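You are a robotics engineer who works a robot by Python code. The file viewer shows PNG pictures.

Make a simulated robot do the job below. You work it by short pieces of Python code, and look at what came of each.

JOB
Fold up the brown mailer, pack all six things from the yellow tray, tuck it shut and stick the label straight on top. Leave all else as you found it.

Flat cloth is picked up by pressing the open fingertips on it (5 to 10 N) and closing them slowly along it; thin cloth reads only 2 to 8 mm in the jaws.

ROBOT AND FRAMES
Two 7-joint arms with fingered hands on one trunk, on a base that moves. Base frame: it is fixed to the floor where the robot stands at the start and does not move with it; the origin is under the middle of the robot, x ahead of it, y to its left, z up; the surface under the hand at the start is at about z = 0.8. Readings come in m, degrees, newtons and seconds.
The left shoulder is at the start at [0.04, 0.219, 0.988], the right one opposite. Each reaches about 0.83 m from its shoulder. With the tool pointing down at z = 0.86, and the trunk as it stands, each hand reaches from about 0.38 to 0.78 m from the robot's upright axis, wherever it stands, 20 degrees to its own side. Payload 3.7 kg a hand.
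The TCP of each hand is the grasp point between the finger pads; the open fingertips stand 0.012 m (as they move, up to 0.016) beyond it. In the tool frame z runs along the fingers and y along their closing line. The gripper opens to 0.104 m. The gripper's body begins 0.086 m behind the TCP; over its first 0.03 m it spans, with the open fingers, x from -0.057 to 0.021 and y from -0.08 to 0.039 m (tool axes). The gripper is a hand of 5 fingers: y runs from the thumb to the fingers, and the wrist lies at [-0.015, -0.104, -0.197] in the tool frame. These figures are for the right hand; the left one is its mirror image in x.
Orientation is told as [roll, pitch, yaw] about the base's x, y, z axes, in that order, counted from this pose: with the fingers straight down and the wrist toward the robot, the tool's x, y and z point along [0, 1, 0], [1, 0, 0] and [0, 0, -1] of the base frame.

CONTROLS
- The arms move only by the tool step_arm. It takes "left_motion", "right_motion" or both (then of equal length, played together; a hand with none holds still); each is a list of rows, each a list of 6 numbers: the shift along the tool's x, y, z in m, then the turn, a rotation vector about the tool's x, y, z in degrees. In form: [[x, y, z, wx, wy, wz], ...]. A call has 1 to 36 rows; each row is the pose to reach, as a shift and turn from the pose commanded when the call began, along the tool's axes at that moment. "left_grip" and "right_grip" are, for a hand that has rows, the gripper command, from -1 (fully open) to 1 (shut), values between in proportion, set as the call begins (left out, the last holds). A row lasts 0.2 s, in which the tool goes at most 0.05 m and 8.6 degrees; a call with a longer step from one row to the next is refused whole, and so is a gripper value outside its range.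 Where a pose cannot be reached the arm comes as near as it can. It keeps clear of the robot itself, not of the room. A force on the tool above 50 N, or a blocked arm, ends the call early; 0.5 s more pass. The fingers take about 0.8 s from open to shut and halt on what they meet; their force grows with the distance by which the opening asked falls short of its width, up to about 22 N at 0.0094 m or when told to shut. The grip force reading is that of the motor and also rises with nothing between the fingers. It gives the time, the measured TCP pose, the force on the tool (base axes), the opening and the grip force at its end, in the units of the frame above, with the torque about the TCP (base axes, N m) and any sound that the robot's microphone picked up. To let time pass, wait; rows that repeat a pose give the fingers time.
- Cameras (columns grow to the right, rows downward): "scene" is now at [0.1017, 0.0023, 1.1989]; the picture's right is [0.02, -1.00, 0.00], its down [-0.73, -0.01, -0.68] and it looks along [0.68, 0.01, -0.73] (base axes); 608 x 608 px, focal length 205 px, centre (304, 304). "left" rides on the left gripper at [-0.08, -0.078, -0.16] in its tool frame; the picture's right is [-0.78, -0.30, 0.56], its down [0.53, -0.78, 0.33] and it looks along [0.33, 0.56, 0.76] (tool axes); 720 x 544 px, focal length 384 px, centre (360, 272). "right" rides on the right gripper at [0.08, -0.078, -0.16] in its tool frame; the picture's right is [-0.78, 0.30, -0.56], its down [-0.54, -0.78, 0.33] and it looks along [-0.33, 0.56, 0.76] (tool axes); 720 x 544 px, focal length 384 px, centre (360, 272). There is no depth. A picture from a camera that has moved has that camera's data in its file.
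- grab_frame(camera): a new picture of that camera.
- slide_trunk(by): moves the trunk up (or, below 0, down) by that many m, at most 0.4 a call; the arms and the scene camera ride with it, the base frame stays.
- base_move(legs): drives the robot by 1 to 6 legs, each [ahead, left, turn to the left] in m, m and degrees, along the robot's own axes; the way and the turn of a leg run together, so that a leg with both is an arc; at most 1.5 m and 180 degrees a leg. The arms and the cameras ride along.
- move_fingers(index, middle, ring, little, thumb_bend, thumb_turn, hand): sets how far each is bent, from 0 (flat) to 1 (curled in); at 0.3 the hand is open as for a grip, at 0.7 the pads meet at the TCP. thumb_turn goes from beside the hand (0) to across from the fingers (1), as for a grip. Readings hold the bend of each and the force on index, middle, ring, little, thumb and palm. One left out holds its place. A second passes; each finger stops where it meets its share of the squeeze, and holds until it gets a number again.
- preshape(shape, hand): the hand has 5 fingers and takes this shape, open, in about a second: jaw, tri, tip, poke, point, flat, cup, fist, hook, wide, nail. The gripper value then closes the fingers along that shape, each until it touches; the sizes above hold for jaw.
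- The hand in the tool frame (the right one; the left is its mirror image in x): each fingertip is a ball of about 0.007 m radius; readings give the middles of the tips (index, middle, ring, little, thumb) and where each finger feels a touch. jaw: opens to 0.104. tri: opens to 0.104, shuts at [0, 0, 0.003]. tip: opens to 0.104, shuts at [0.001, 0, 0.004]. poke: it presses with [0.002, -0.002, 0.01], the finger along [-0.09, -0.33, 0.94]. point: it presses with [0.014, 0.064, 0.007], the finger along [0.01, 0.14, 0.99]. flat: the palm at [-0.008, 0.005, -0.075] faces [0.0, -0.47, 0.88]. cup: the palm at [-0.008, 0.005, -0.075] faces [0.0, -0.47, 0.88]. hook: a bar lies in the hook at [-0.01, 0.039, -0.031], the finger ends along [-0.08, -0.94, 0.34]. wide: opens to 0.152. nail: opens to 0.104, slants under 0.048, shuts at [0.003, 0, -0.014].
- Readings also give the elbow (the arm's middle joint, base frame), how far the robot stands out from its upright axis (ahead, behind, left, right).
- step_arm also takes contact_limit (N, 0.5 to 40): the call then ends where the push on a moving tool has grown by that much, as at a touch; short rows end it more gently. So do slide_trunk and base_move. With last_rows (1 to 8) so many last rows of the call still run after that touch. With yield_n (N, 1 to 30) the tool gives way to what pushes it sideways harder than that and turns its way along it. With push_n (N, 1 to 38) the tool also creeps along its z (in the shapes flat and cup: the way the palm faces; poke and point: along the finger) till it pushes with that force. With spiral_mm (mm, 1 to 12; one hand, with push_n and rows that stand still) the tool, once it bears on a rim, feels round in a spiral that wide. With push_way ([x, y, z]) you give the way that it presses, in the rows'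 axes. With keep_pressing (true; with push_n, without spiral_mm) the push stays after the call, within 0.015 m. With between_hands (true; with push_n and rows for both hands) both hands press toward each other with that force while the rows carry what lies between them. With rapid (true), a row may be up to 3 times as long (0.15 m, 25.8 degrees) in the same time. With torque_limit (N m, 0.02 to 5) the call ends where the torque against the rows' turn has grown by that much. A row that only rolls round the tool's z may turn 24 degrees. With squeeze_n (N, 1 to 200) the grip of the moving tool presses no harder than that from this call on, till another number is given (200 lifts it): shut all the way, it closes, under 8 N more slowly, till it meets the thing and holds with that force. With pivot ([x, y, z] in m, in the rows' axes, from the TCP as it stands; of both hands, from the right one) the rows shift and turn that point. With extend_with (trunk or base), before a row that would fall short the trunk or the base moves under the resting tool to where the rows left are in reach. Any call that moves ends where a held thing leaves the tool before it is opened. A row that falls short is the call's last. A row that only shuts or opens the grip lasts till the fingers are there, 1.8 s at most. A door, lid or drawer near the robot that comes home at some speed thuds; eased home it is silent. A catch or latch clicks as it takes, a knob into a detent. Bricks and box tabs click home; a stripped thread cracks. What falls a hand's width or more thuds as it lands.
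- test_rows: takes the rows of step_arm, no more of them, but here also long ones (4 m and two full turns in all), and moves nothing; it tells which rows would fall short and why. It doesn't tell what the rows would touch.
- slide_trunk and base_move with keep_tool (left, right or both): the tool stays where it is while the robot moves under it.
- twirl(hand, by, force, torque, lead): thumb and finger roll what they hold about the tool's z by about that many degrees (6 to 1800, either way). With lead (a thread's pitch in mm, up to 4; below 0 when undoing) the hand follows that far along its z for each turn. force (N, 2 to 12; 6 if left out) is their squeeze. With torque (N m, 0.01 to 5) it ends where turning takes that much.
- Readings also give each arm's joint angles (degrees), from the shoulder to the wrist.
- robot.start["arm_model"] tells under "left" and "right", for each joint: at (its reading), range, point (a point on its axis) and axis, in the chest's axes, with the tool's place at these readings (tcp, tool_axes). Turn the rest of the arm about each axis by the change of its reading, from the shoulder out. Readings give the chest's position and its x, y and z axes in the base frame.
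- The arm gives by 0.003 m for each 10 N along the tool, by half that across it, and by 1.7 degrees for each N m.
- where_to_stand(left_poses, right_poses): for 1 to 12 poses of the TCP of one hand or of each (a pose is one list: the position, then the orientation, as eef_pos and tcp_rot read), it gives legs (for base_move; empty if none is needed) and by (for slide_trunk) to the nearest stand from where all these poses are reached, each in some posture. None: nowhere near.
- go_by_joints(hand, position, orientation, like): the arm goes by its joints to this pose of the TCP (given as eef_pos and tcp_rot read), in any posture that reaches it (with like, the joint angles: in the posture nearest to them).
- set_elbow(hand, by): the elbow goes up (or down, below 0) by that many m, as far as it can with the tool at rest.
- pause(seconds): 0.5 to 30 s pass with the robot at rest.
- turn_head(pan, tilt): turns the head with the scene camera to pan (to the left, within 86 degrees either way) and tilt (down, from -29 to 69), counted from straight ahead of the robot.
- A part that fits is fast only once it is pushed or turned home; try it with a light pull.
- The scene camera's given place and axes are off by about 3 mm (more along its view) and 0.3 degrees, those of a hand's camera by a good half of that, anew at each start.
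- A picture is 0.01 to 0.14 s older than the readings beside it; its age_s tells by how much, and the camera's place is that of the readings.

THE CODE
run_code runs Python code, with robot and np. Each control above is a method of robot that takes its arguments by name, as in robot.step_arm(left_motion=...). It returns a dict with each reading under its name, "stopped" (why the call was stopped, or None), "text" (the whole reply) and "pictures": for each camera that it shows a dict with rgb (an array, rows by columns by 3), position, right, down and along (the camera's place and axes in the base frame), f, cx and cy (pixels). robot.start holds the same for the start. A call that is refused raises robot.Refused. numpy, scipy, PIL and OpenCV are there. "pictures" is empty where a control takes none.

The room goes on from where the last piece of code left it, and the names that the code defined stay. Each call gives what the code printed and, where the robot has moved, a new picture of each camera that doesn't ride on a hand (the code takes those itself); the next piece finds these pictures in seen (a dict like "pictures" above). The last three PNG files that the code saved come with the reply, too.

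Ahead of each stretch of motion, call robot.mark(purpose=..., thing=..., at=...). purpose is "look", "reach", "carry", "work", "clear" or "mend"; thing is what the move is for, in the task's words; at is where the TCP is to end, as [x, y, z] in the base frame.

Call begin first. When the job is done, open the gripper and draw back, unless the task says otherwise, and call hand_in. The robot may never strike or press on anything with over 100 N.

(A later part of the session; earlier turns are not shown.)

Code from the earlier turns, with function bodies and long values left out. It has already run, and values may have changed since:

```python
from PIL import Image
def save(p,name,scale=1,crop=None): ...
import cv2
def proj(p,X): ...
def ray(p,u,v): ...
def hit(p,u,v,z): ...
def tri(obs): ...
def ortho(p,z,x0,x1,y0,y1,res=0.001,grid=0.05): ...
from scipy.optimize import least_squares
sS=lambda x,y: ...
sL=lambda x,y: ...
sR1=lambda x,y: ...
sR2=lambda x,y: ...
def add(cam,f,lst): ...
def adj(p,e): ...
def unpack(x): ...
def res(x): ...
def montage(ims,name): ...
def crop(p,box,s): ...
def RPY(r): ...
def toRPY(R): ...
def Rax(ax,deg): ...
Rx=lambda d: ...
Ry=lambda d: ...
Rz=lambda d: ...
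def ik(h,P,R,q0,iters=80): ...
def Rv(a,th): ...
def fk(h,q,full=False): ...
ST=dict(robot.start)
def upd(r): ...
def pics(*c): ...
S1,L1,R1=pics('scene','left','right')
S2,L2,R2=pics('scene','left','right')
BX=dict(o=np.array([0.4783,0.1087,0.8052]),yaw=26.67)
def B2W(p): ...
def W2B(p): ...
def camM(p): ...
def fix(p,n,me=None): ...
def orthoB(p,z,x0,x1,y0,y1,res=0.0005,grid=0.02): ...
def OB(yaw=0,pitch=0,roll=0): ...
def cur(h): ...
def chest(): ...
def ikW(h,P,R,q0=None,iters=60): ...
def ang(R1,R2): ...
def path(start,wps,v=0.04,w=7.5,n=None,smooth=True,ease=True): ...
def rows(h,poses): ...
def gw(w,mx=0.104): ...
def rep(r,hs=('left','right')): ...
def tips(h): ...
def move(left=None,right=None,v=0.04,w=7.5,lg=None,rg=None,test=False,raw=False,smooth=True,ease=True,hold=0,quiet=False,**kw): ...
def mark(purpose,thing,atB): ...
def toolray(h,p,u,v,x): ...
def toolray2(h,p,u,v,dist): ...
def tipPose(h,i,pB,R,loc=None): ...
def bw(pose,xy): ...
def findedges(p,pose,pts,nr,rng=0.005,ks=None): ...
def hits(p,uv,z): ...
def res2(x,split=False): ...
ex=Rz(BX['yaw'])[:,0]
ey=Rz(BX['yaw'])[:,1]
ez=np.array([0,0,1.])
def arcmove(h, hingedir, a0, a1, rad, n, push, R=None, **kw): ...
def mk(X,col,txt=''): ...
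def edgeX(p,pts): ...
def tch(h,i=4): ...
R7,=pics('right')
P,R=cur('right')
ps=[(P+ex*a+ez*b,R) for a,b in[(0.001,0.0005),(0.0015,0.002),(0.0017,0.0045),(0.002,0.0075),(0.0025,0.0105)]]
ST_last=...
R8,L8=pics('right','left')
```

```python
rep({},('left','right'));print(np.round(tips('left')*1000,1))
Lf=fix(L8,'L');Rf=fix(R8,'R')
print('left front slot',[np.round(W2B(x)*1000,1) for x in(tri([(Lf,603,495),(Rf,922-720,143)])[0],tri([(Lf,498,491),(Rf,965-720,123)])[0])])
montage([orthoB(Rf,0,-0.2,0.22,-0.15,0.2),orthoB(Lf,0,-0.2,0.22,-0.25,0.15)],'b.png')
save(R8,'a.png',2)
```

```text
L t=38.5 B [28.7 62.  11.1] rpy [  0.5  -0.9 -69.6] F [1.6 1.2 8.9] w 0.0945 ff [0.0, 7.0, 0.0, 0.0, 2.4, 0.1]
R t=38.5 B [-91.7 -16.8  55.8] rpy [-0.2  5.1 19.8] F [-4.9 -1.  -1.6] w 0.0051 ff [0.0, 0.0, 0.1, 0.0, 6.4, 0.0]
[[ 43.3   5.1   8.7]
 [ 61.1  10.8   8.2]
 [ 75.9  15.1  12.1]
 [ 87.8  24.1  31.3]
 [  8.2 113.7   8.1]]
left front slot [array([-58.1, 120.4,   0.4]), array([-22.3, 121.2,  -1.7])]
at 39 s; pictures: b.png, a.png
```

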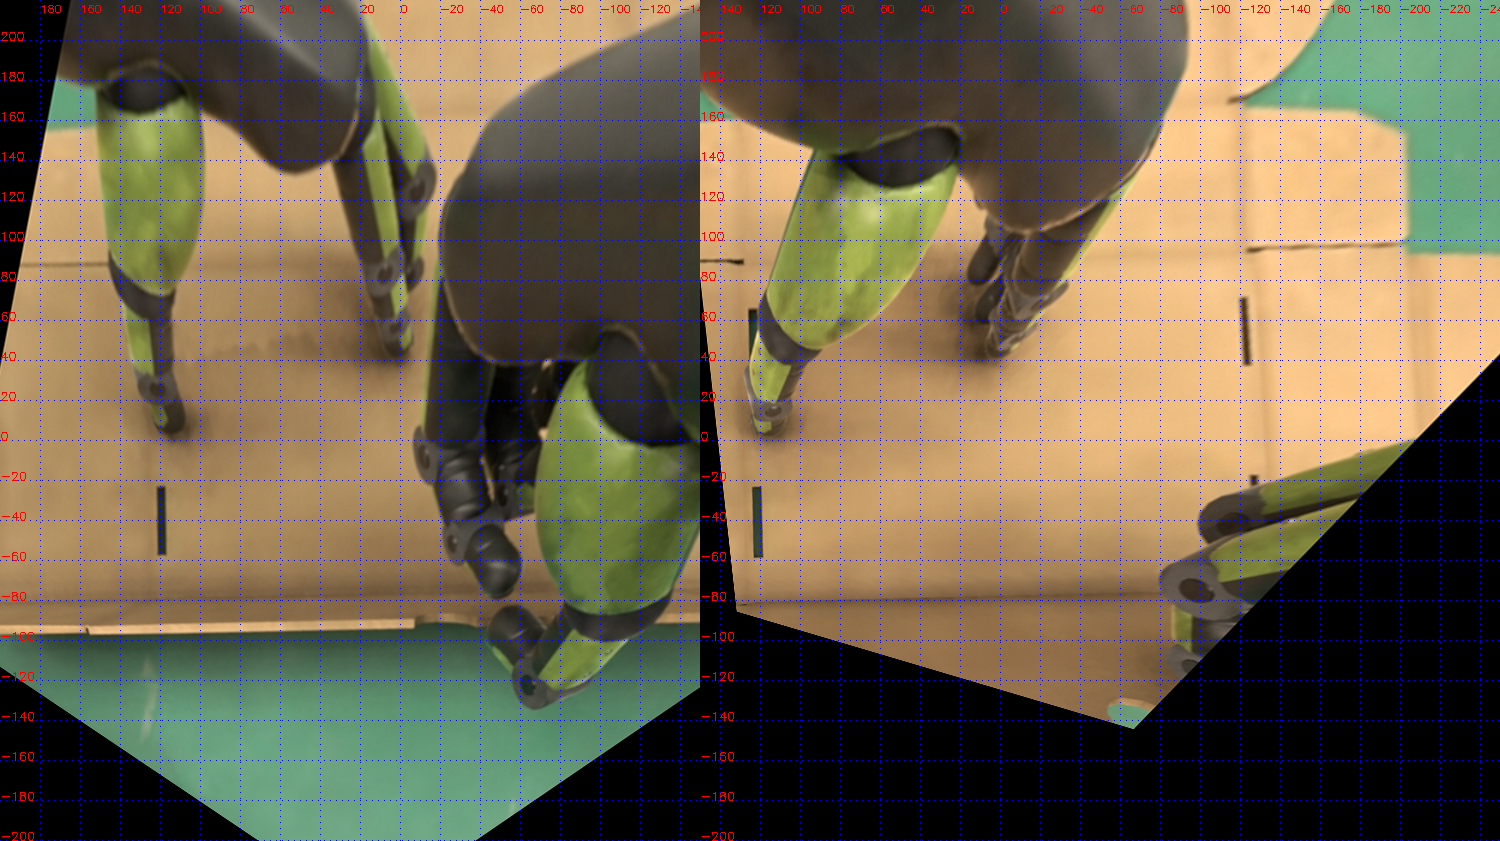

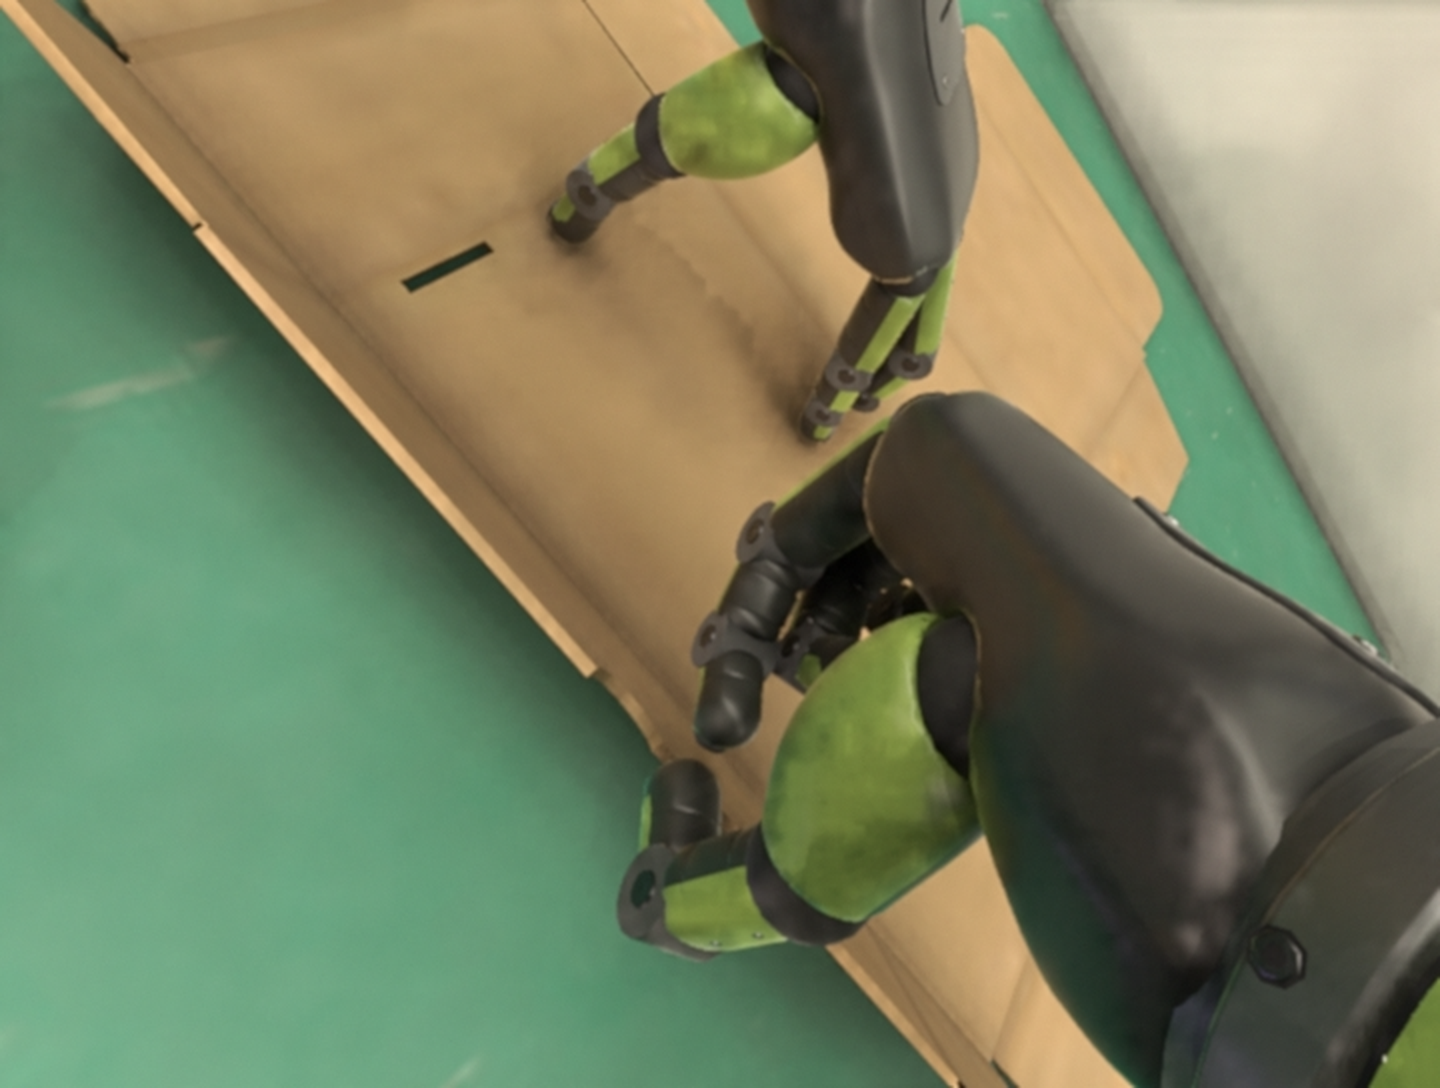

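```python
mark('work','front wall: fold past upright',[-0.015,-0.018,0.048])
r=move(left=[cur('left')]*3,raw=True,push_n=16,keep_pressing=True)
for a0,a1 in((62,92),(92,120)):
    ST_last=r=arcmove('right',ex,a0,a1,0.0745,5,2.5)
    print(np.round(tips('right')[4]*1000,1),tch('right'),ST['right_fingertips'][4])
    if ST['right_finger forces'][4]<0.5: break
R8,L8=pics('right','left');montage([Image.fromarray(L8['rgb']),Image.fromarray(R8['rgb'])],'a.png')
```

```text
left_mean force : [1.23, 1.35, 13.41]
   left_still pressing with : 16
   left_touch : [None, [0.0066, 0.0602, 0.0111], None, None, [-0.0037, -0.063, 0.0086]]
   right_mean force : [-2.27, -2.7, -2.61]
   right_touch : [None, None, None, None, [-0.0021, -0.0258, -0.0067]]
   left joints allow a turn about the tool's z of : [50.0, -90.0]
L t=40.1 B [27.7 60.2 11. ] rpy [  0.4  -1.  -69.5] F [ 1.8  0.4 13.7] w 0.0945 ff [0.0, 9.3, 0.1, 0.0, 5.0, 0.0]
   left_still pressing with : 16
   left_touch : [None, [0.0086, 0.0605, 0.0103], None, None, [-0.0032, -0.0612, 0.0081]]
   right_touch : [None, None, None, None, [-0.0002, -0.0247, -0.0068]]
   right joints allow a turn about the tool's z of : [150.0, -150.0]
R t=41.8 B [-53.9 -16.   62.2] rpy [-0.1  5.1 19.8] F [-2.9 -0.7  0.4] w 0.004 ff [0.0, 0.0, 0.1, 0.0, 3.6, 0.0]
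[-81.3 -24.6  78.3] [-1.4  5.2  6.7] [0.0012, -0.0299, -0.0135]
   left_still pressing with : 16
   left_touch : [None, [0.0079, 0.062, 0.0109], None, None, [-0.0028, -0.0624, 0.0081]]
   right_touch : [None, None, None, None, [-0.0016, -0.0243, -0.006]]
   right joints allow a turn about the tool's z of : [130.0, -120.0]
R t=43.4 B [-17.8 -13.6  50.1] rpy [-0.2  5.1 19.9] F [-2.1  0.5  1.3] w 0.0034 ff [0.0, 0.1, 0.0, 0.1, 2.6, 0.0]
[-45.7 -21.6  68. ] [-3.5  6.1  9.3] [0.0019, -0.0304, -0.0153]
at 44 s; pictures: scene, a.png
```

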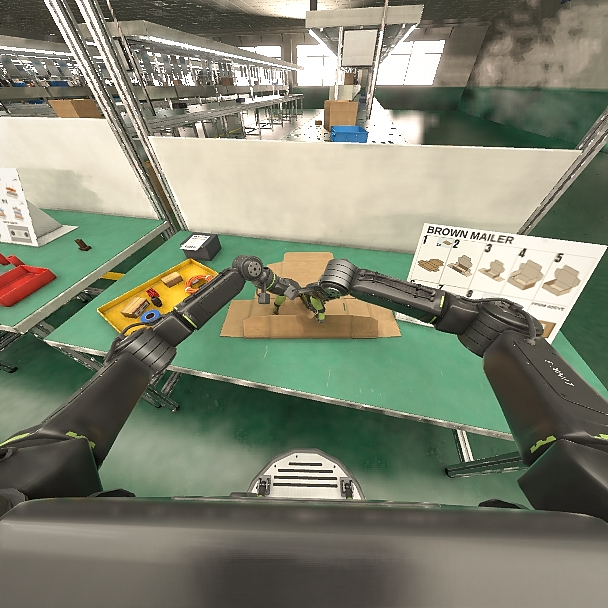

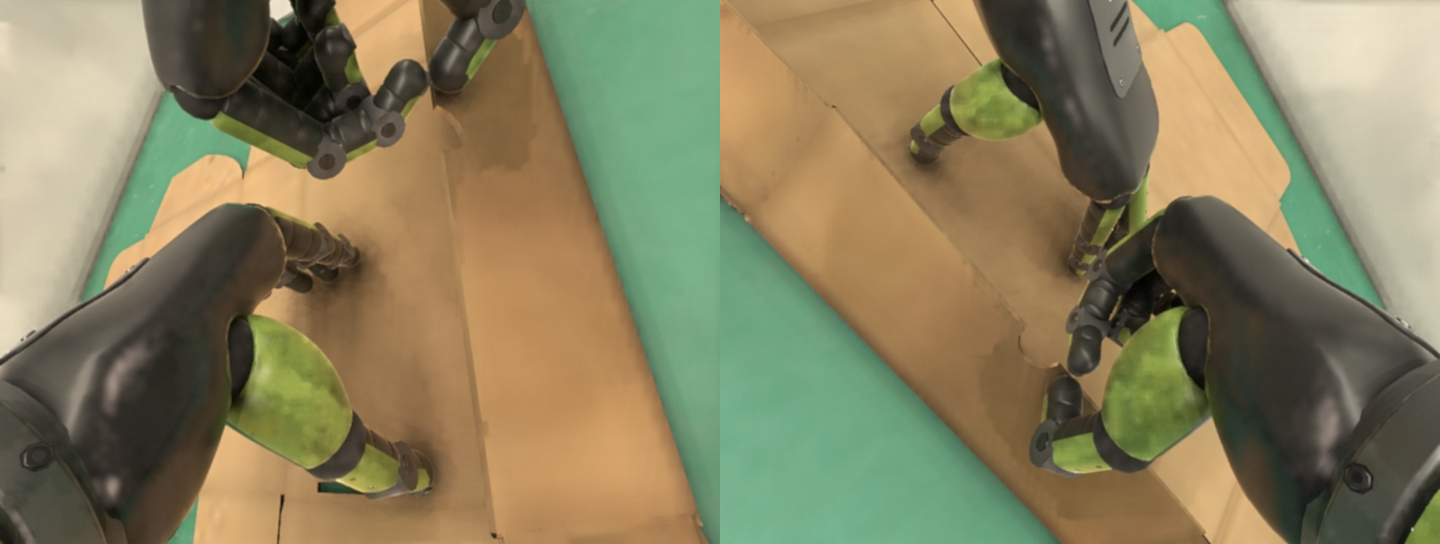

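```python
mark('clear','front wall',[-0.09,-0.03,0.052])
P,R=cur('right')
e=lambda a,rad=0.0745:rad*(-np.cos(np.radians(a))*ex+np.sin(np.radians(a))*ez)
ps=[(P+e(a)-e(120)-ey*0.002*k,R) for k,a in enumerate(np.linspace(120,68,7)[1:])]
ST_last=r=move(right=ps,raw=True)
print(np.round(tips('right')[4]*1000,1),tch('right'))
R8,L8=pics('right','left');montage([Image.fromarray(L8['rgb']),Image.fromarray(R8['rgb'])],'a.png')
```

```text
left_still pressing with : 16
   left_touch : [None, [0.0079, 0.0615, 0.0126], None, None, [-0.0047, -0.062, 0.0081]]
   right_touch : [None, None, None, None, [-0.0002, -0.0233, -0.011]]
   right joints allow a turn about the tool's z of : [140.0, -200.0]
R t=46.4 B [-83.6 -24.1  55.4] rpy [-0.3  5.  19.9] F [-1.7 -0.6  1. ] w 0.0024 ff [0.0, 0.0, 0.2, 0.1, 2.0, 0.0]
[-110.2  -31.9   73.3] [-1.9  5.8  4.4]
at 47 s; pictures: scene, a.png
```

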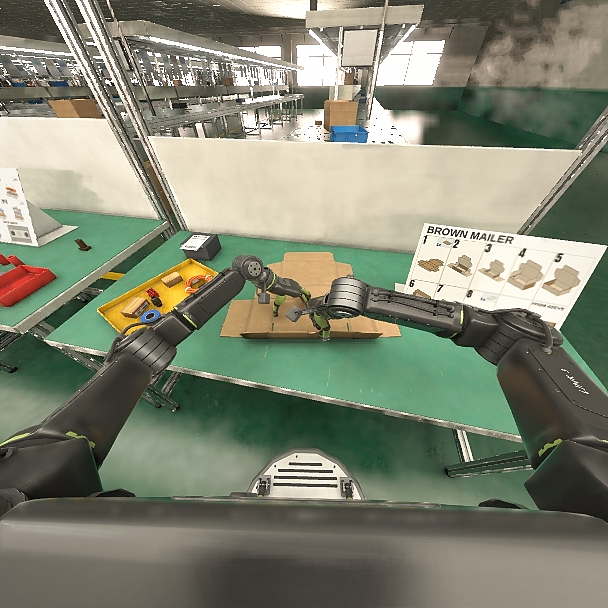

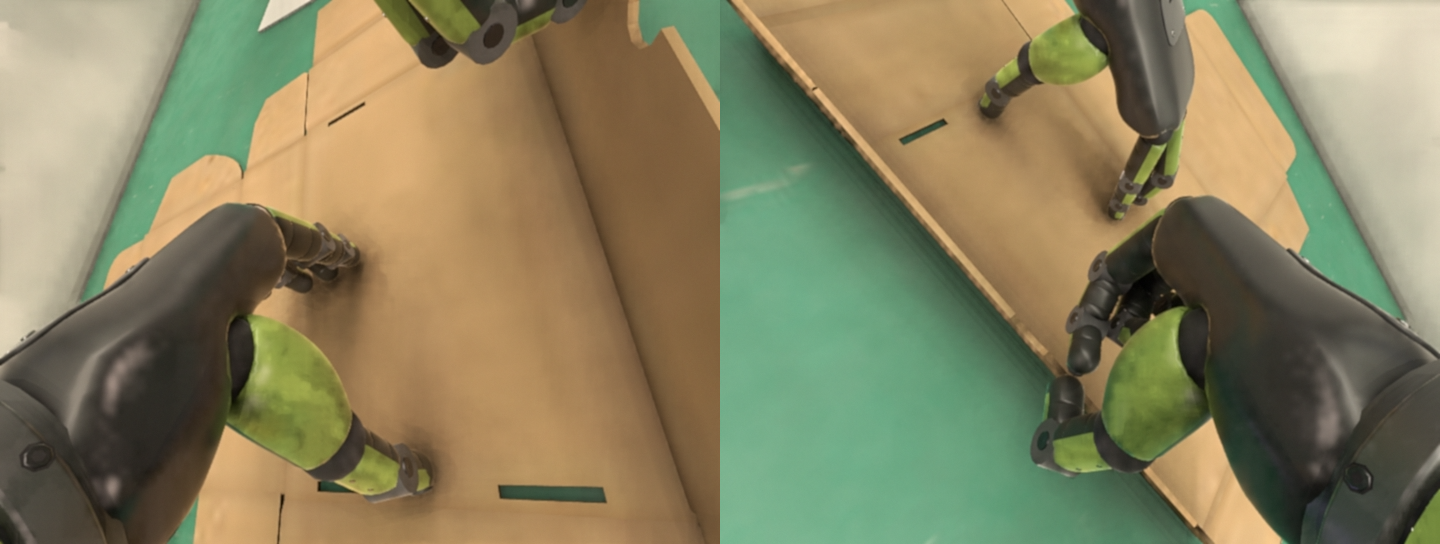

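```python
mark('clear','front wall',[-0.12,-0.07,0.02])
P,R=cur('right')
ps=[(P+e(a)-e(68)-ey*0.008*(k+1),R) for k,a in enumerate(np.linspace(68,30,6)[1:])]
ST_last=r=move(right=ps,raw=True)
print(np.round(tips('right')[4]*1000,1),tch('right'))
R8,L8=pics('right','left');montage([Image.fromarray(L8['rgb']),Image.fromarray(R8['rgb'])],'a.png')
```

```text
left_still pressing with : 16
   left_touch : [None, [0.0079, 0.0623, 0.0119], None, None, [-0.0031, -0.062, 0.0083]]
   right_touch : [[0.0073, -0.0158, -0.017], None, None, None, None]
   right joints allow a turn about the tool's z of : [110.0, -220.0]
R t=48.4 B [-119.4  -65.6   22. ] rpy [-0.2  5.  19.9] F [-0.5 -0.8  1.4] w 0.0017 ff [1.6, 0.0, 0.0, 0.0, 0.0, 0.0]
[-146.   -73.3   39.9] None
at 49 s; pictures: scene, a.png
```

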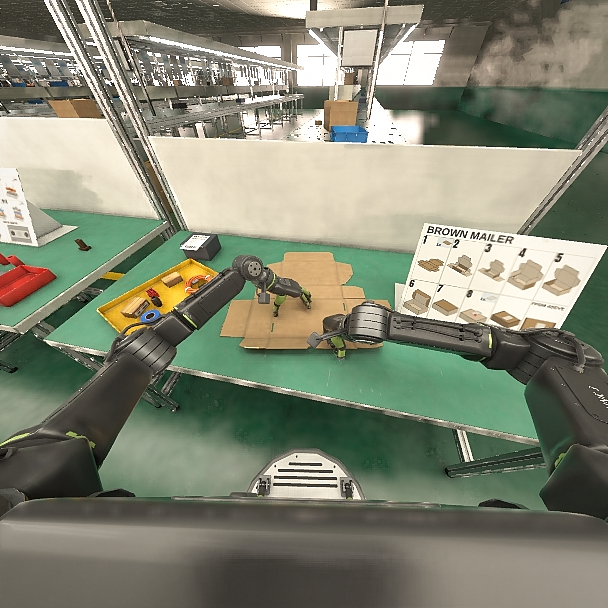

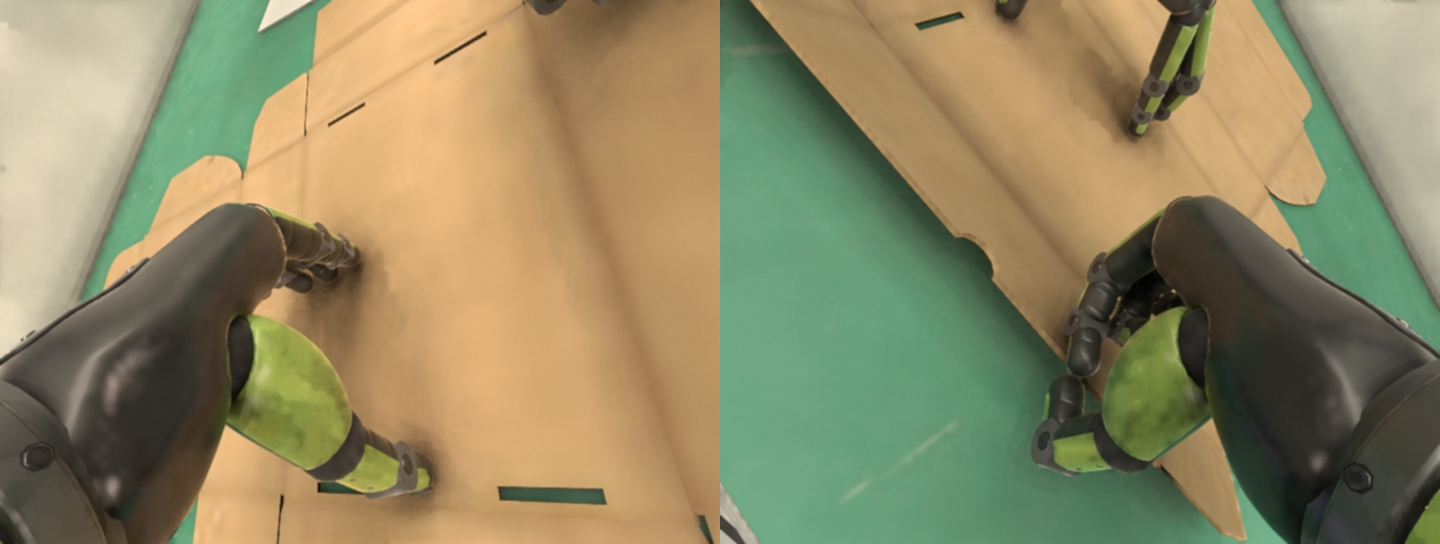

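```python
# 3D model of the blank: panel -> (parent, hinge point, hinge axis, outline) in flat mm
def mir(pts,s): return [(x,y*s) for x,y in pts]
PAN={'base':(None,None,None,[(-85,-128),(85,-128),(85,128),(-85,128)]),
'front':('base',(-85,0),(0,1,0),[(-85,-125),(-159.5,-125),(-159.5,-11),(-150,-5),(-150,5),(-159.5,11),(-159.5,125),(-85,125)]),
'back':('base',(85,0),(0,-1,0),[(85,-125),(160,-125),(160,125),(85,125)]),
'lid':('back',(160,0),(0,-1,0),[(160,-117),(323,-117),(323,117),(160,117)]),
'tuck':('lid',(323,0),(0,-1,0),[(323,-112),(374,-112),(387,-106),(392.5,-92),(392.5,92),(387,106),(374,112),(323,112)])}
for s,n in((1,'L'),(-1,'R')):
    PAN['fe'+n]=('front',(0,125*s),(s,0,0),mir([(-87,125),(-158,125),(-153.5,180),(-142,205),(-90,205),(-87,202)],s))
    PAN['be'+n]=('back',(0,125*s),(s,0,0),mir([(87,125),(158,125),(153.5,180),(142,205),(90,205),(87,202)],s))
    PAN['out'+n]=('base',(0,128.5*s),(s,0,0),mir([(-85.5,128.5),(85.5,128.5),(85.5,204),(-85.5,204)],s))
    PAN['roll'+n]=('out'+n,(0,204*s),(s,0,0),mir([(-82,204),(82,204),(82,211.5),(-82,211.5)],s))
    PAN['in'+n]=('roll'+n,(0,211.5*s),(s,0,0),mir([(-82,211.5),(-78.5,283.5),(-60,283.5),(-59,286.5),(-30,286.5),(-29,283.5),(29,283.5),(30,286.5),(59,286.5),(60,283.5),(78.5,283.5),(82,211.5)],s))
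    PAN['dust'+n]=('lid',(0,117*s),(s,0,0),mir([(161,117),(165,132),(175,146),(200,166),(231,183),(294,183),(317,117)],s))
HZ=-0.0012
def xf(name,A):
    par,hp,ax,_=PAN[name]
    if par is None:return np.eye(3),np.zeros(3)
    Rp,tp=xf(par,A);Rm=Rax(ax,A.get(name,0));h=np.array([hp[0]/1000,hp[1]/1000,HZ])
    return Rp@Rm,Rp@(h-Rm@h)+tp
def pt(name,xy,A,z=0):
    Rm,t=xf(name,A);return Rm@np.array([xy[0]/1000,xy[1]/1000,z])+t
def overlay(p,n,A,s=2,only=None,box=None):
    c=fix(p,n);box=box or (0,0,p['rgb'].shape[1],p['rgb'].shape[0])
    im=np.array(crop(p,box,s))
    for k in PAN:
        if only and k not in only:continue
        pts=[B2W(pt(k,q,A)) for q in PAN[k][3]]
        for a,b in zip(pts,pts[1:]+pts[:1]):
            seg=a+np.linspace(0,1,max(2,int(np.linalg.norm(b-a)/0.004)))[:,None]*(b-a)
            seg=seg[(seg-c['position'])@c['along']>0.02]
            for u,v in (proj(c,seg)-box[:2])*s:
                if 0<=u<im.shape[1] and 0<=v<im.shape[0]:cv2.circle(im,(int(u),int(v)),1,(0,0,255),-1)
    return Image.fromarray(im)
def fitA(obs,A,free,pose=False):
    # obs: (picture, cam letter, panel, (x,y) mm, u, v)
    o0=BX['o'].copy();y0=BX['yaw']
    def f(x):
        A2=dict(A);A2.update(zip(free,x[:len(free)]))
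        if pose: BX['o']=o0+[x[-3]/1000,x[-2]/1000,0];BX['yaw']=y0+x[-1]
        return np.concatenate([proj(fix(p,n),B2W(pt(k,q,A2)))-[u,v] for p,n,k,q,u,v in obs])
    s=least_squares(f,np.r_[[A.get(k,0) for k in free],[0,0,0] if pose else []]);r=f(s.x)
    A.update(zip(free,np.round(s.x[:len(free)],1)));print('fit',A,BX,'res',np.round(r,1));return A
mark('work','front wall: crease it fully',[-0.119,-0.066,0.022])
r=upd(robot.move_fingers(index=1.0,hand='right'));print(ST['right_fingertips'],ST['right_bend'],ST['right_finger forces'])
R8,L8=pics('right','left')
A={'front':55}
fitA([(L8,'L','base',(27.3,-122.15),365,104),(L8,'L','base',(61.5,-122.15),329,125),(L8,'L','base',(-27.3,-122.15),435,63),(L8,'L','base',(-61.5,-122.15),486,33),(L8,'L','base',(-27.3,122.15),499,493),(L8,'L','base',(-61.5,122.15),605,496),(R8,'R','base',(-61.5,122.15),918-720,26),(R8,'R','base',(-27.3,122.15),962-720,15)],A,[],pose=True)
overlay(R8,'R',A).save('a.png')
```

```text
[[0.004, -0.0159, -0.0429], [-0.0087, -0.0047, -0.0467], [-0.0254, -0.0073, -0.0549], [-0.0358, -0.0085, -0.062], [0.0017, -0.0291, -0.0154]] [0.92, 0.93, 0.95, 0.96, 0.42, 1.0] [0.2, 0.1, 0.1, 0.0, 0.0, 0.0]
fit {'front': 55} {'o': array([0.48539524, 0.10922534, 0.803     ]), 'yaw': np.float64(28.078334407621163)} res [ 0.3 -0.6 -0.2  0.  -0.7 -0.3 -0.2 -0.7  1.2 -0.8 -0.6 -0.8 -0.7 -1.4
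  0.5 -3.2]
at 51 s; pictures: scene, a.png
```

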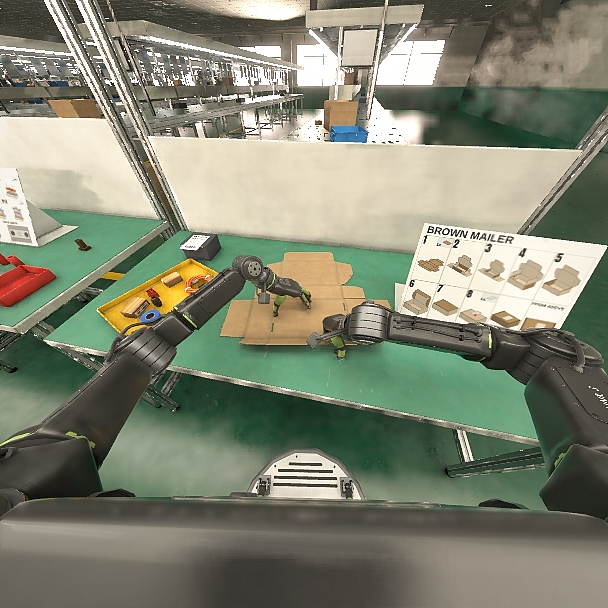

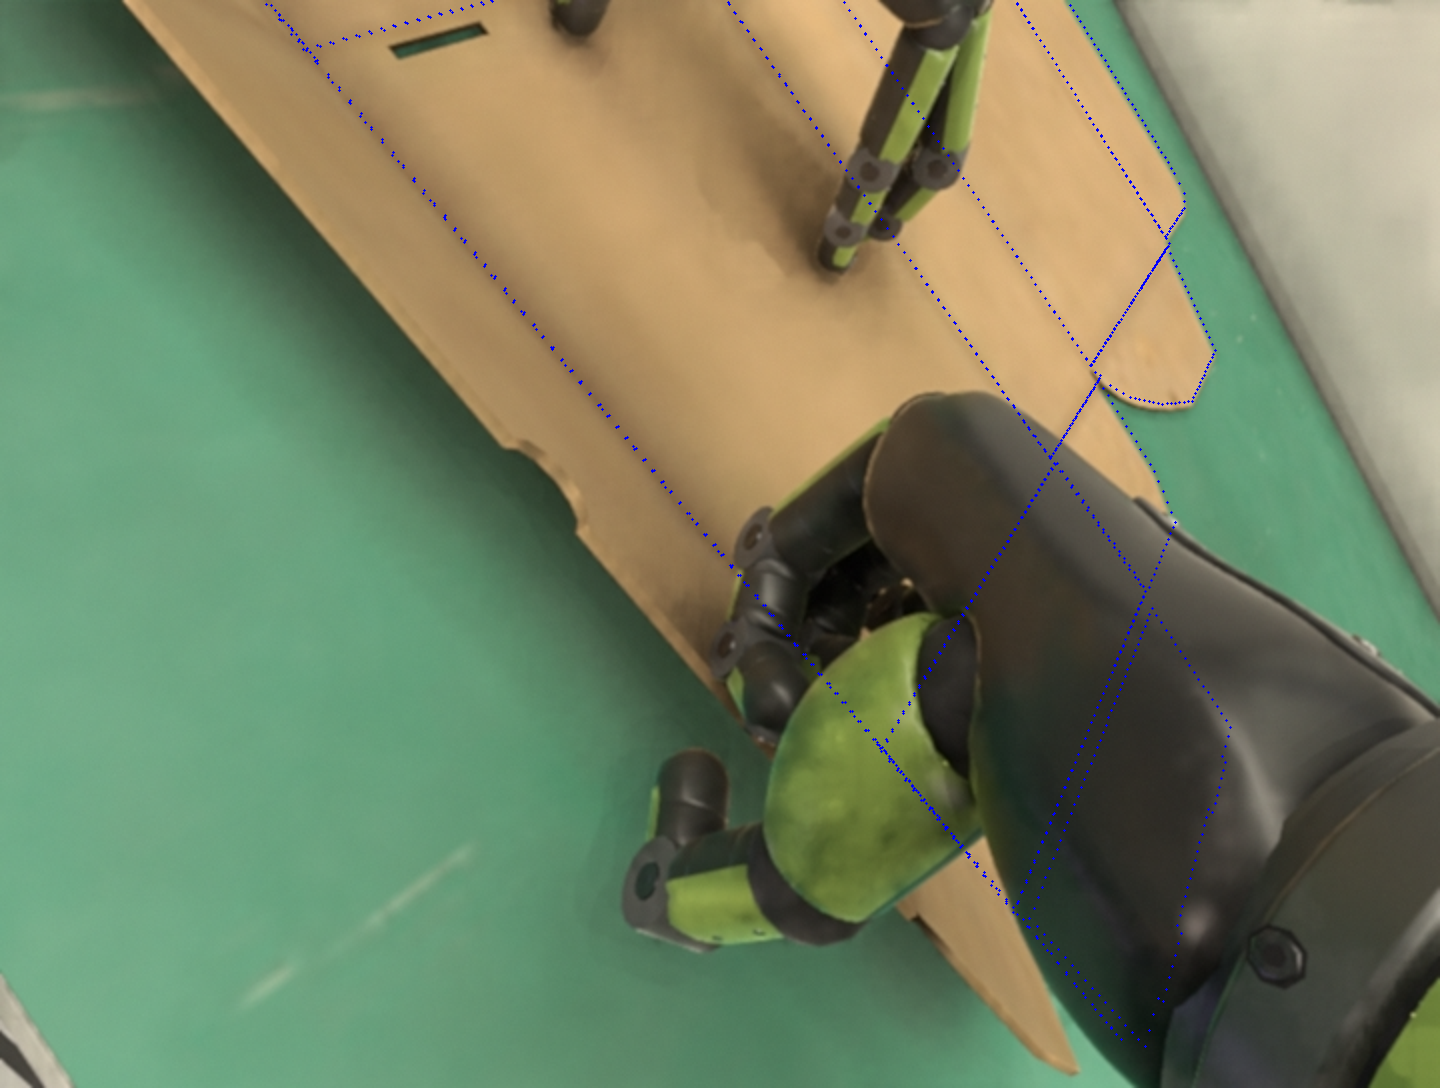

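```python
fitA([(R8,'R','front',(-159.5,11),513/2,441/2),(R8,'R','front',(-159.5,-11),585/2,526/2),(R8,'R','feR',(-153.5,-180),1076/2,1070/2)],A,['front','feR'])
ex=Rz(BX['yaw'])[:,0];ey=Rz(BX['yaw'])[:,1]
print(np.round(tips('right')*1000,1),np.round(tips('left')*1000,1))
r=upd(robot.grab_frame(camera='left'));rep(r)
```

```text
fit {'front': np.float64(41.5), 'feR': np.float64(4.5)} {'o': array([0.48539524, 0.10922534, 0.803     ]), 'yaw': np.float64(28.078334407621163)} res [ -0.6  -0.7   0.   -0.3 -10.1 -16.4]
[[-140.6  -59.4   65.5]
 [-125.7  -67.8   68.4]
 [-122.2  -84.2   76.8]
 [-119.4  -94.2   84. ]
 [-154.6  -66.6   39.3]] [[ 36.2   3.2   8.1]
 [ 53.4   8.1   8.3]
 [ 69.   12.3  11.8]
 [ 81.   21.1  31. ]
 [  3.8 114.8   7.8]]
   taken : 
L t=50.2 B [23.2 60.6 10. ] rpy [  0.8  -1.5 -71.3] F [ 0.1  3.1 15.7] w 0.0935 ff [0.0, 12.3, 0.0, 0.1, 3.5, 0.0]
R t=50.2 B [-127.9  -59.5   21.4] rpy [-0.2  5.1 18.4] F [ 1.  -0.1 -0.6] w 0.0162 ff [0.2, 0.1, 0.1, 0.0, 0.0, 0.0]
at 53 s; pictures: none, as the robot has not moved
```

```python
def fc(th,r=0.062,d=0.0105,Y=-0.07):
    t=np.radians(th);return [-0.085-r*np.cos(t)-d*np.sin(t),Y,-0.001+r*np.sin(t)-d*np.cos(t)]
P,Rs=cur('right')
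mark('work','front wall: crease it fully',W2B(tipPose('right',4,fc(170),Rs)[0]))
ps=[tipPose('right',4,[-0.147,-0.068,0.032],Rs)]+[tipPose('right',4,fc(a),Rs) for a in(41,52,66,80,94,108,122,135,147,156,162)]
ST_last=r=move(right=ps,raw=True)
print(np.round(tips('right')[4]*1000,1),tch('right'),np.round(np.array(fc(162))*1000,1))
R8,L8=pics('right','left');montage([Image.fromarray(L8['rgb']),Image.fromarray(R8['rgb'])],'a.png')
```

```text
left_still pressing with : 16
   left_touch : [None, [0.0083, 0.0634, 0.0119], None, None, [-0.0039, -0.0612, 0.0078]]
   right_touch : [None, None, None, None, [-0.0007, -0.0296, -0.0048]]
   right joints allow a turn about the tool's z of : [130.0, -100.0]
R t=55.6 B [ -9.4 -62.3  25.4] rpy [ 0.2  5.4 18.7] F [-20.8  -5.4  27.4] w 0.038 ff [0.0, 0.0, 0.0, 0.0, 34.3, 0.1]
[-41.2 -69.8  42.1] [-3.9  4.3  8.8] [-29.3 -70.   28.1]
at 56 s; pictures: scene, a.png
```

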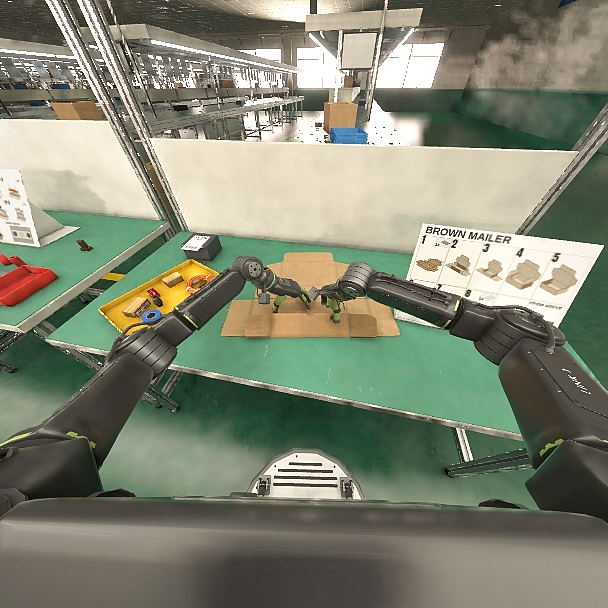

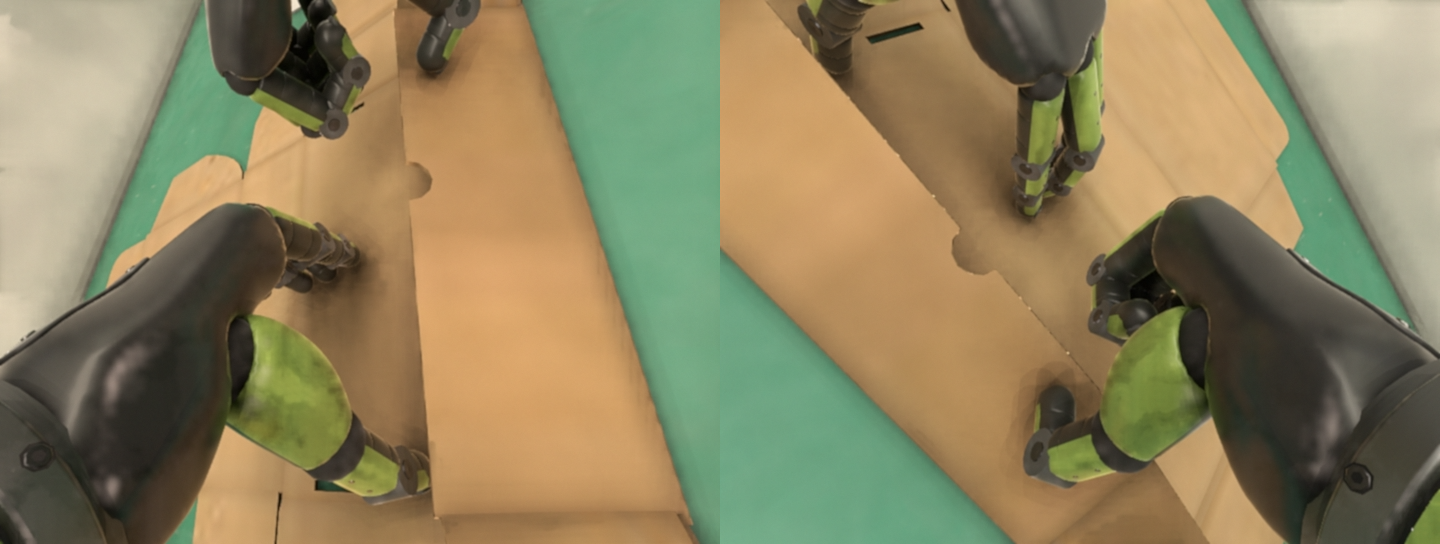

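```python
mark('clear','front wall',W2B(tipPose('right',4,fc(38),Rs)[0]))
loc=[0.0017,-0.0291,-0.0154]
Pm,Rm_=cur('right')
# commanded pose is still the last row's: build rows from it
Pc,Rc=ps[-1]
ps2=[tipPose('right',4,fc(a),Rs,loc) for a in(147,130,110,90,70,52,38)]
rw=[[float(x) for x in np.r_[Rc.T@(p-Pc),0,0,0]] for p,_ in ps2]
ST_last=r=upd(robot.step_arm(right_motion=rw));rep(r)
print(np.round(tips('right')[4]*1000,1),tch('right'))
fitA([(R8,'R','front',(-159.5,11),960-720,231),(R8,'R','front',(-159.5,-11),994-720,270),(L8,'L','front',(-159.5,11),410,198),(L8,'L','front',(-159.5,-11),407,163),(L8,'L','front',(-159.5,125),434,517)],dict(front=145),['front'])
R9,L9=pics('right','left');montage([Image.fromarray(L9['rgb']),Image.fromarray(R9['rgb'])],'a.png')
```

```text
left_still pressing with : 16
   left_touch : [None, [0.0084, 0.0607, 0.0109], None, None, [-0.0023, -0.0634, 0.0076]]
   right_touch : [[0.0076, -0.0076, -0.0361], None, None, None, None]
   right joints allow a turn about the tool's z of : [120.0, -210.0]
L t=58.0 B [24.  60.4  9.6] rpy [  0.6  -1.3 -71.1] F [-0.4  1.9 18.1] w 0.0933 ff [0.0, 14.7, 0.0, 0.0, 4.1, 0.0]
R t=58.0 B [-115.   -64.3   13.1] rpy [ 0.   5.  18.4] F [ 0.2 -0.8  0.1] w 0.0347 ff [1.2, 0.0, 0.0, 0.0, 0.1, 0.0]
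[-141.   -72.4   30. ] None
fit {'front': np.float64(144.1)} {'o': array([0.48539524, 0.10922534, 0.803     ]), 'yaw': np.float64(28.078334407621163)} res [ -1.2  -4.6  -0.   -2.9  -0.6   0.6  -0.9  -3.7   1.2 -12.4]
at 58 s; pictures: scene, a.png
```

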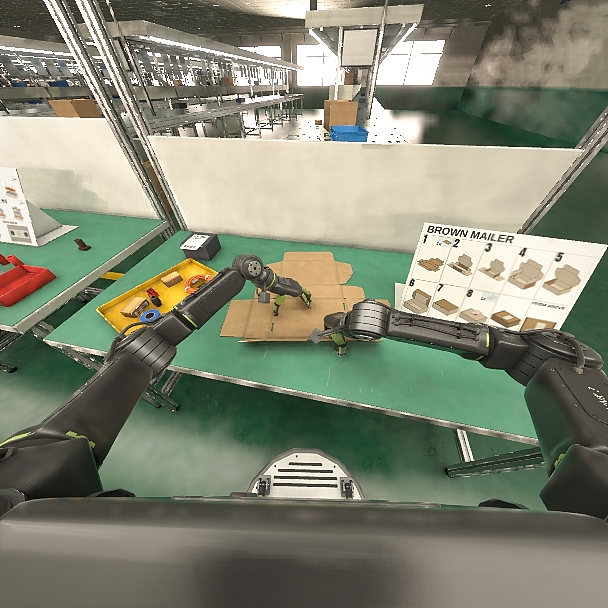

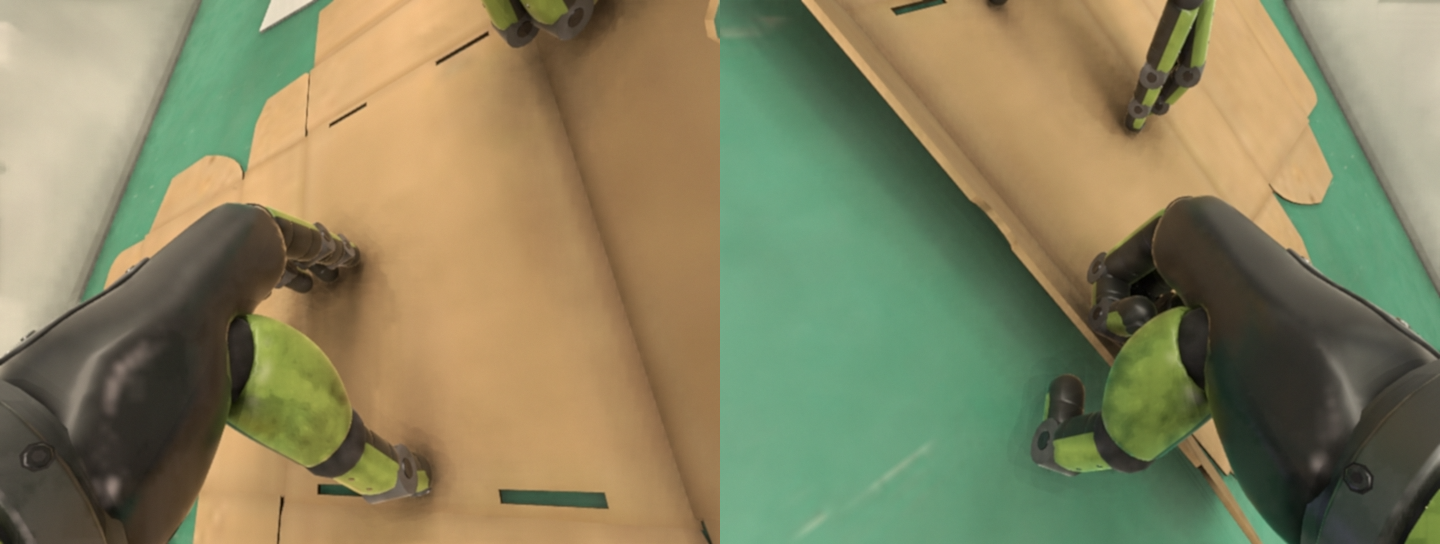

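```python
mark('reach','right front ear',[-0.135,-0.13,0.045])
r=move(right=[tipPose('right',4,[-0.153,-0.085,0.052],Rs),tipPose('right',4,[-0.162,-0.135,0.062],Rs)],v=0.025)
R9,L9=pics('right','left');montage([Image.fromarray(L9['rgb']),Image.fromarray(R9['rgb'])],'a.png')
A.update(front=55,feR=0)
overlay(L9,'L',A,only=['front','base']).save('b.png')
```

```text
left_still pressing with : 16
   left_touch : [None, [0.008, 0.0618, 0.0117], None, None, [-0.0031, -0.0623, 0.0077]]
   right joints allow a turn about the tool's z of : [110.0, -220.0]
R t=60.0 B [-135.9 -126.4   44.9] rpy [ 0.   5.  18.5] F [0.1 0.3 0.4] w 0.0342 ff [0.0, 0.0, 0.0, 0.0, 0.1, 0.0]
at 60 s; pictures: scene, a.png, b.png
```

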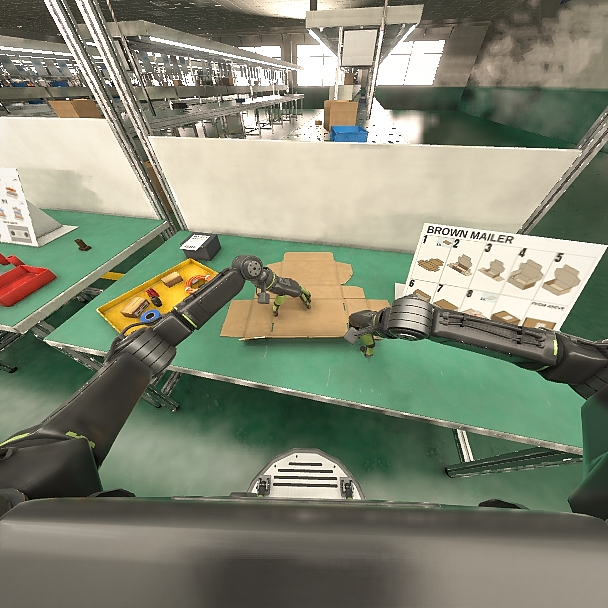

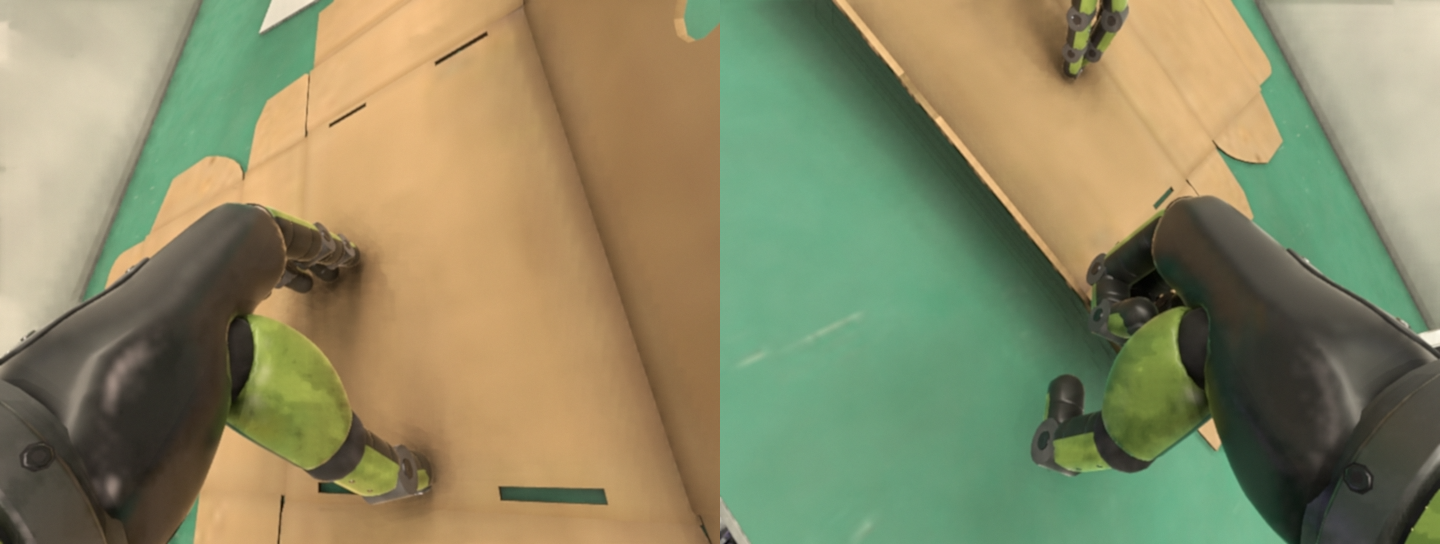

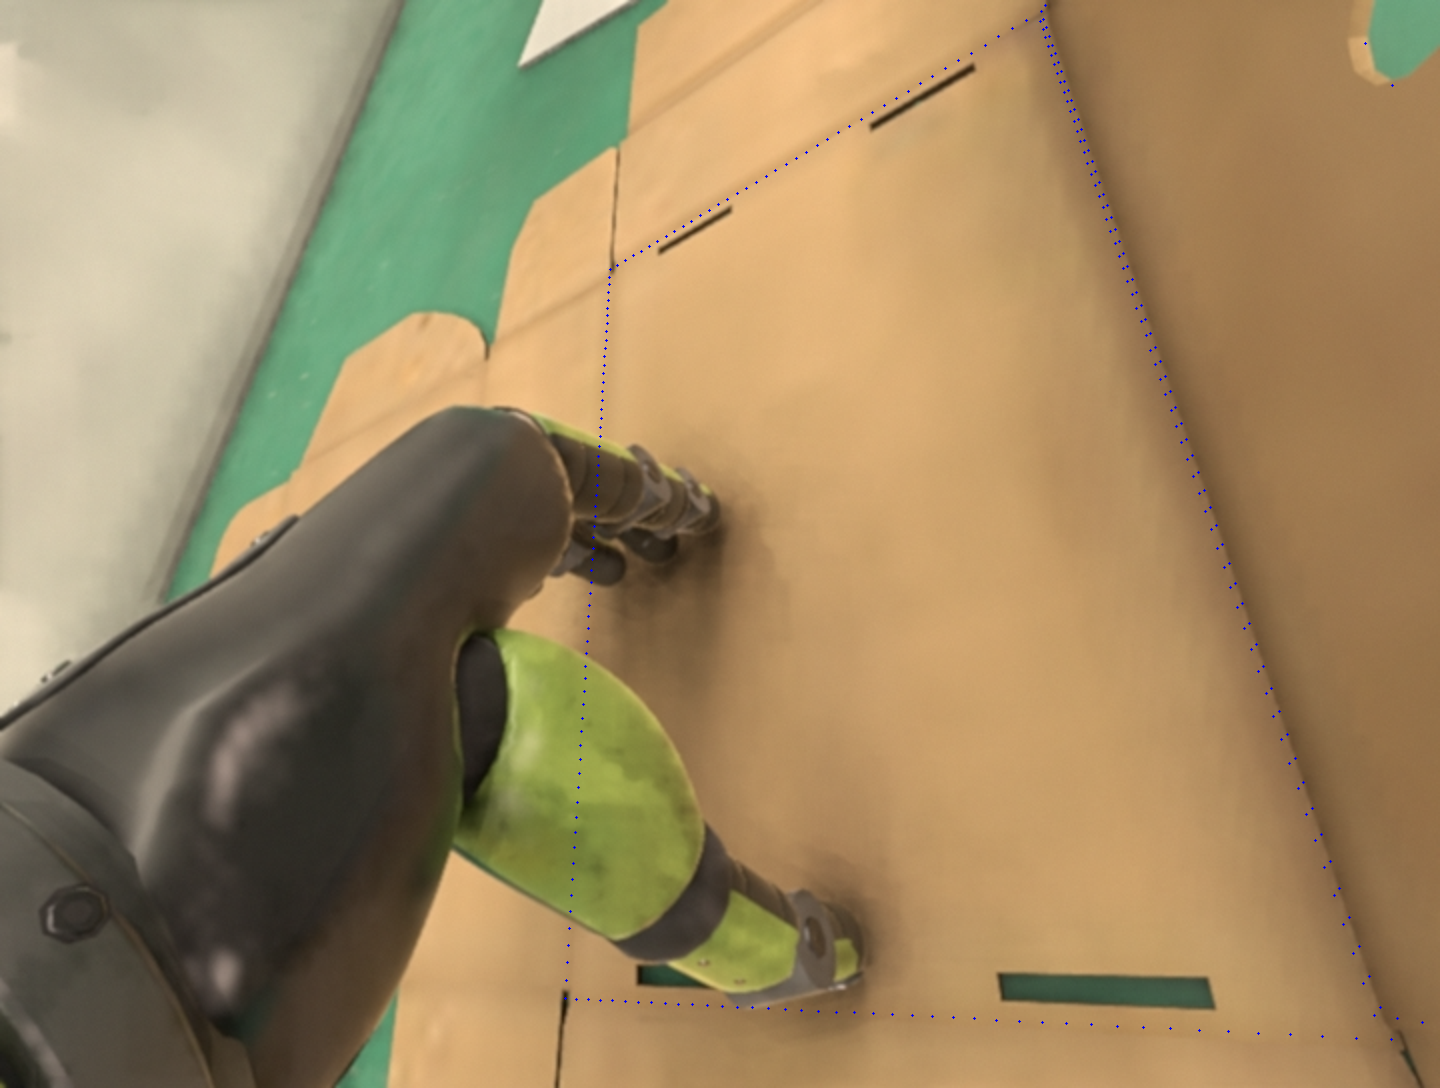

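```python
A.update(front=56)
S9,=pics('scene')
f=lambda p,n,u,v:(fix(p,n),u,v)
ETL=tri([f(R1,'R',598/1.5,228/1.5),f(S1,'S',346,212),f(S2,'S',424.3,223.4)]);print(ETL)
EBL=hit(fix(R1,'R'),349/1.5,581/1.5,0.801);EBR=hit(fix(R1,'R'),741/1.5,683/1.5,0.801);EBB=hit(fix(R1,'R'),413/1.5,363/1.5,0.801);print(EBL,EBR,EBB)
ETL=ETL[0];ETR=ETL+EBR-EBL
print('B frame',[np.round(W2B(p),3) for p in(EBL,EBR,ETL,EBB)])
TR=[tri([f(S1,'S',712/4.5,265+262/4.5),f(L2,'L',368,211)])[0],hit(fix(S1,'S'),205/4.5,265+906/4.5,0.835),hit(fix(S1,'S'),412/4.5,265+229/4.5,0.835)]
print(TR,[np.round(W2B(p),3) for p in TR])
TE=[hit(fix(S9,'S'),u,v,0.8) for u,v in[(60,343),(300,391),(500,431)]];print(TE,[np.round(W2B(p),3) for p in TE])
orthoB(fix(S9,'S'),0,-0.4,0.6,-0.75,0.9,0.0012,0.1).save('a.png')
```

```text
(array([ 0.75207909, -0.11709286,  1.06702086]), [array([ 0.8, -0.1]), array([0. , 0.2]), array([-0.2, -0.1])])
[ 0.6095271  -0.14665191  0.801     ] [ 0.6889289  -0.56648679  0.801     ] [ 0.79613863 -0.10939092  0.801     ]
B frame [array([-0.011, -0.284, -0.002]), array([-0.138, -0.692, -0.002]), array([ 0.129, -0.325,  0.264]), array([ 0.171, -0.339, -0.002])]
[array([0.47937078, 0.45978849, 0.83924453]), array([0.13307094, 0.50697781, 0.835     ]), array([0.51003297, 0.69362591, 0.835     ])] [array([0.16 , 0.312, 0.036]), array([-0.124,  0.517,  0.032]), array([0.297, 0.504, 0.032])]
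[array([0.03556152, 0.7433261 , 0.8       ]), array([0.25324263, 0.02004621, 0.8       ]), array([ 0.38726044, -0.42524914,  0.8       ])] [array([-0.098,  0.771, -0.003]), array([-0.247,  0.031, -0.003]), array([-0.338, -0.425, -0.003])]
at 62 s; pictures: a.png
```

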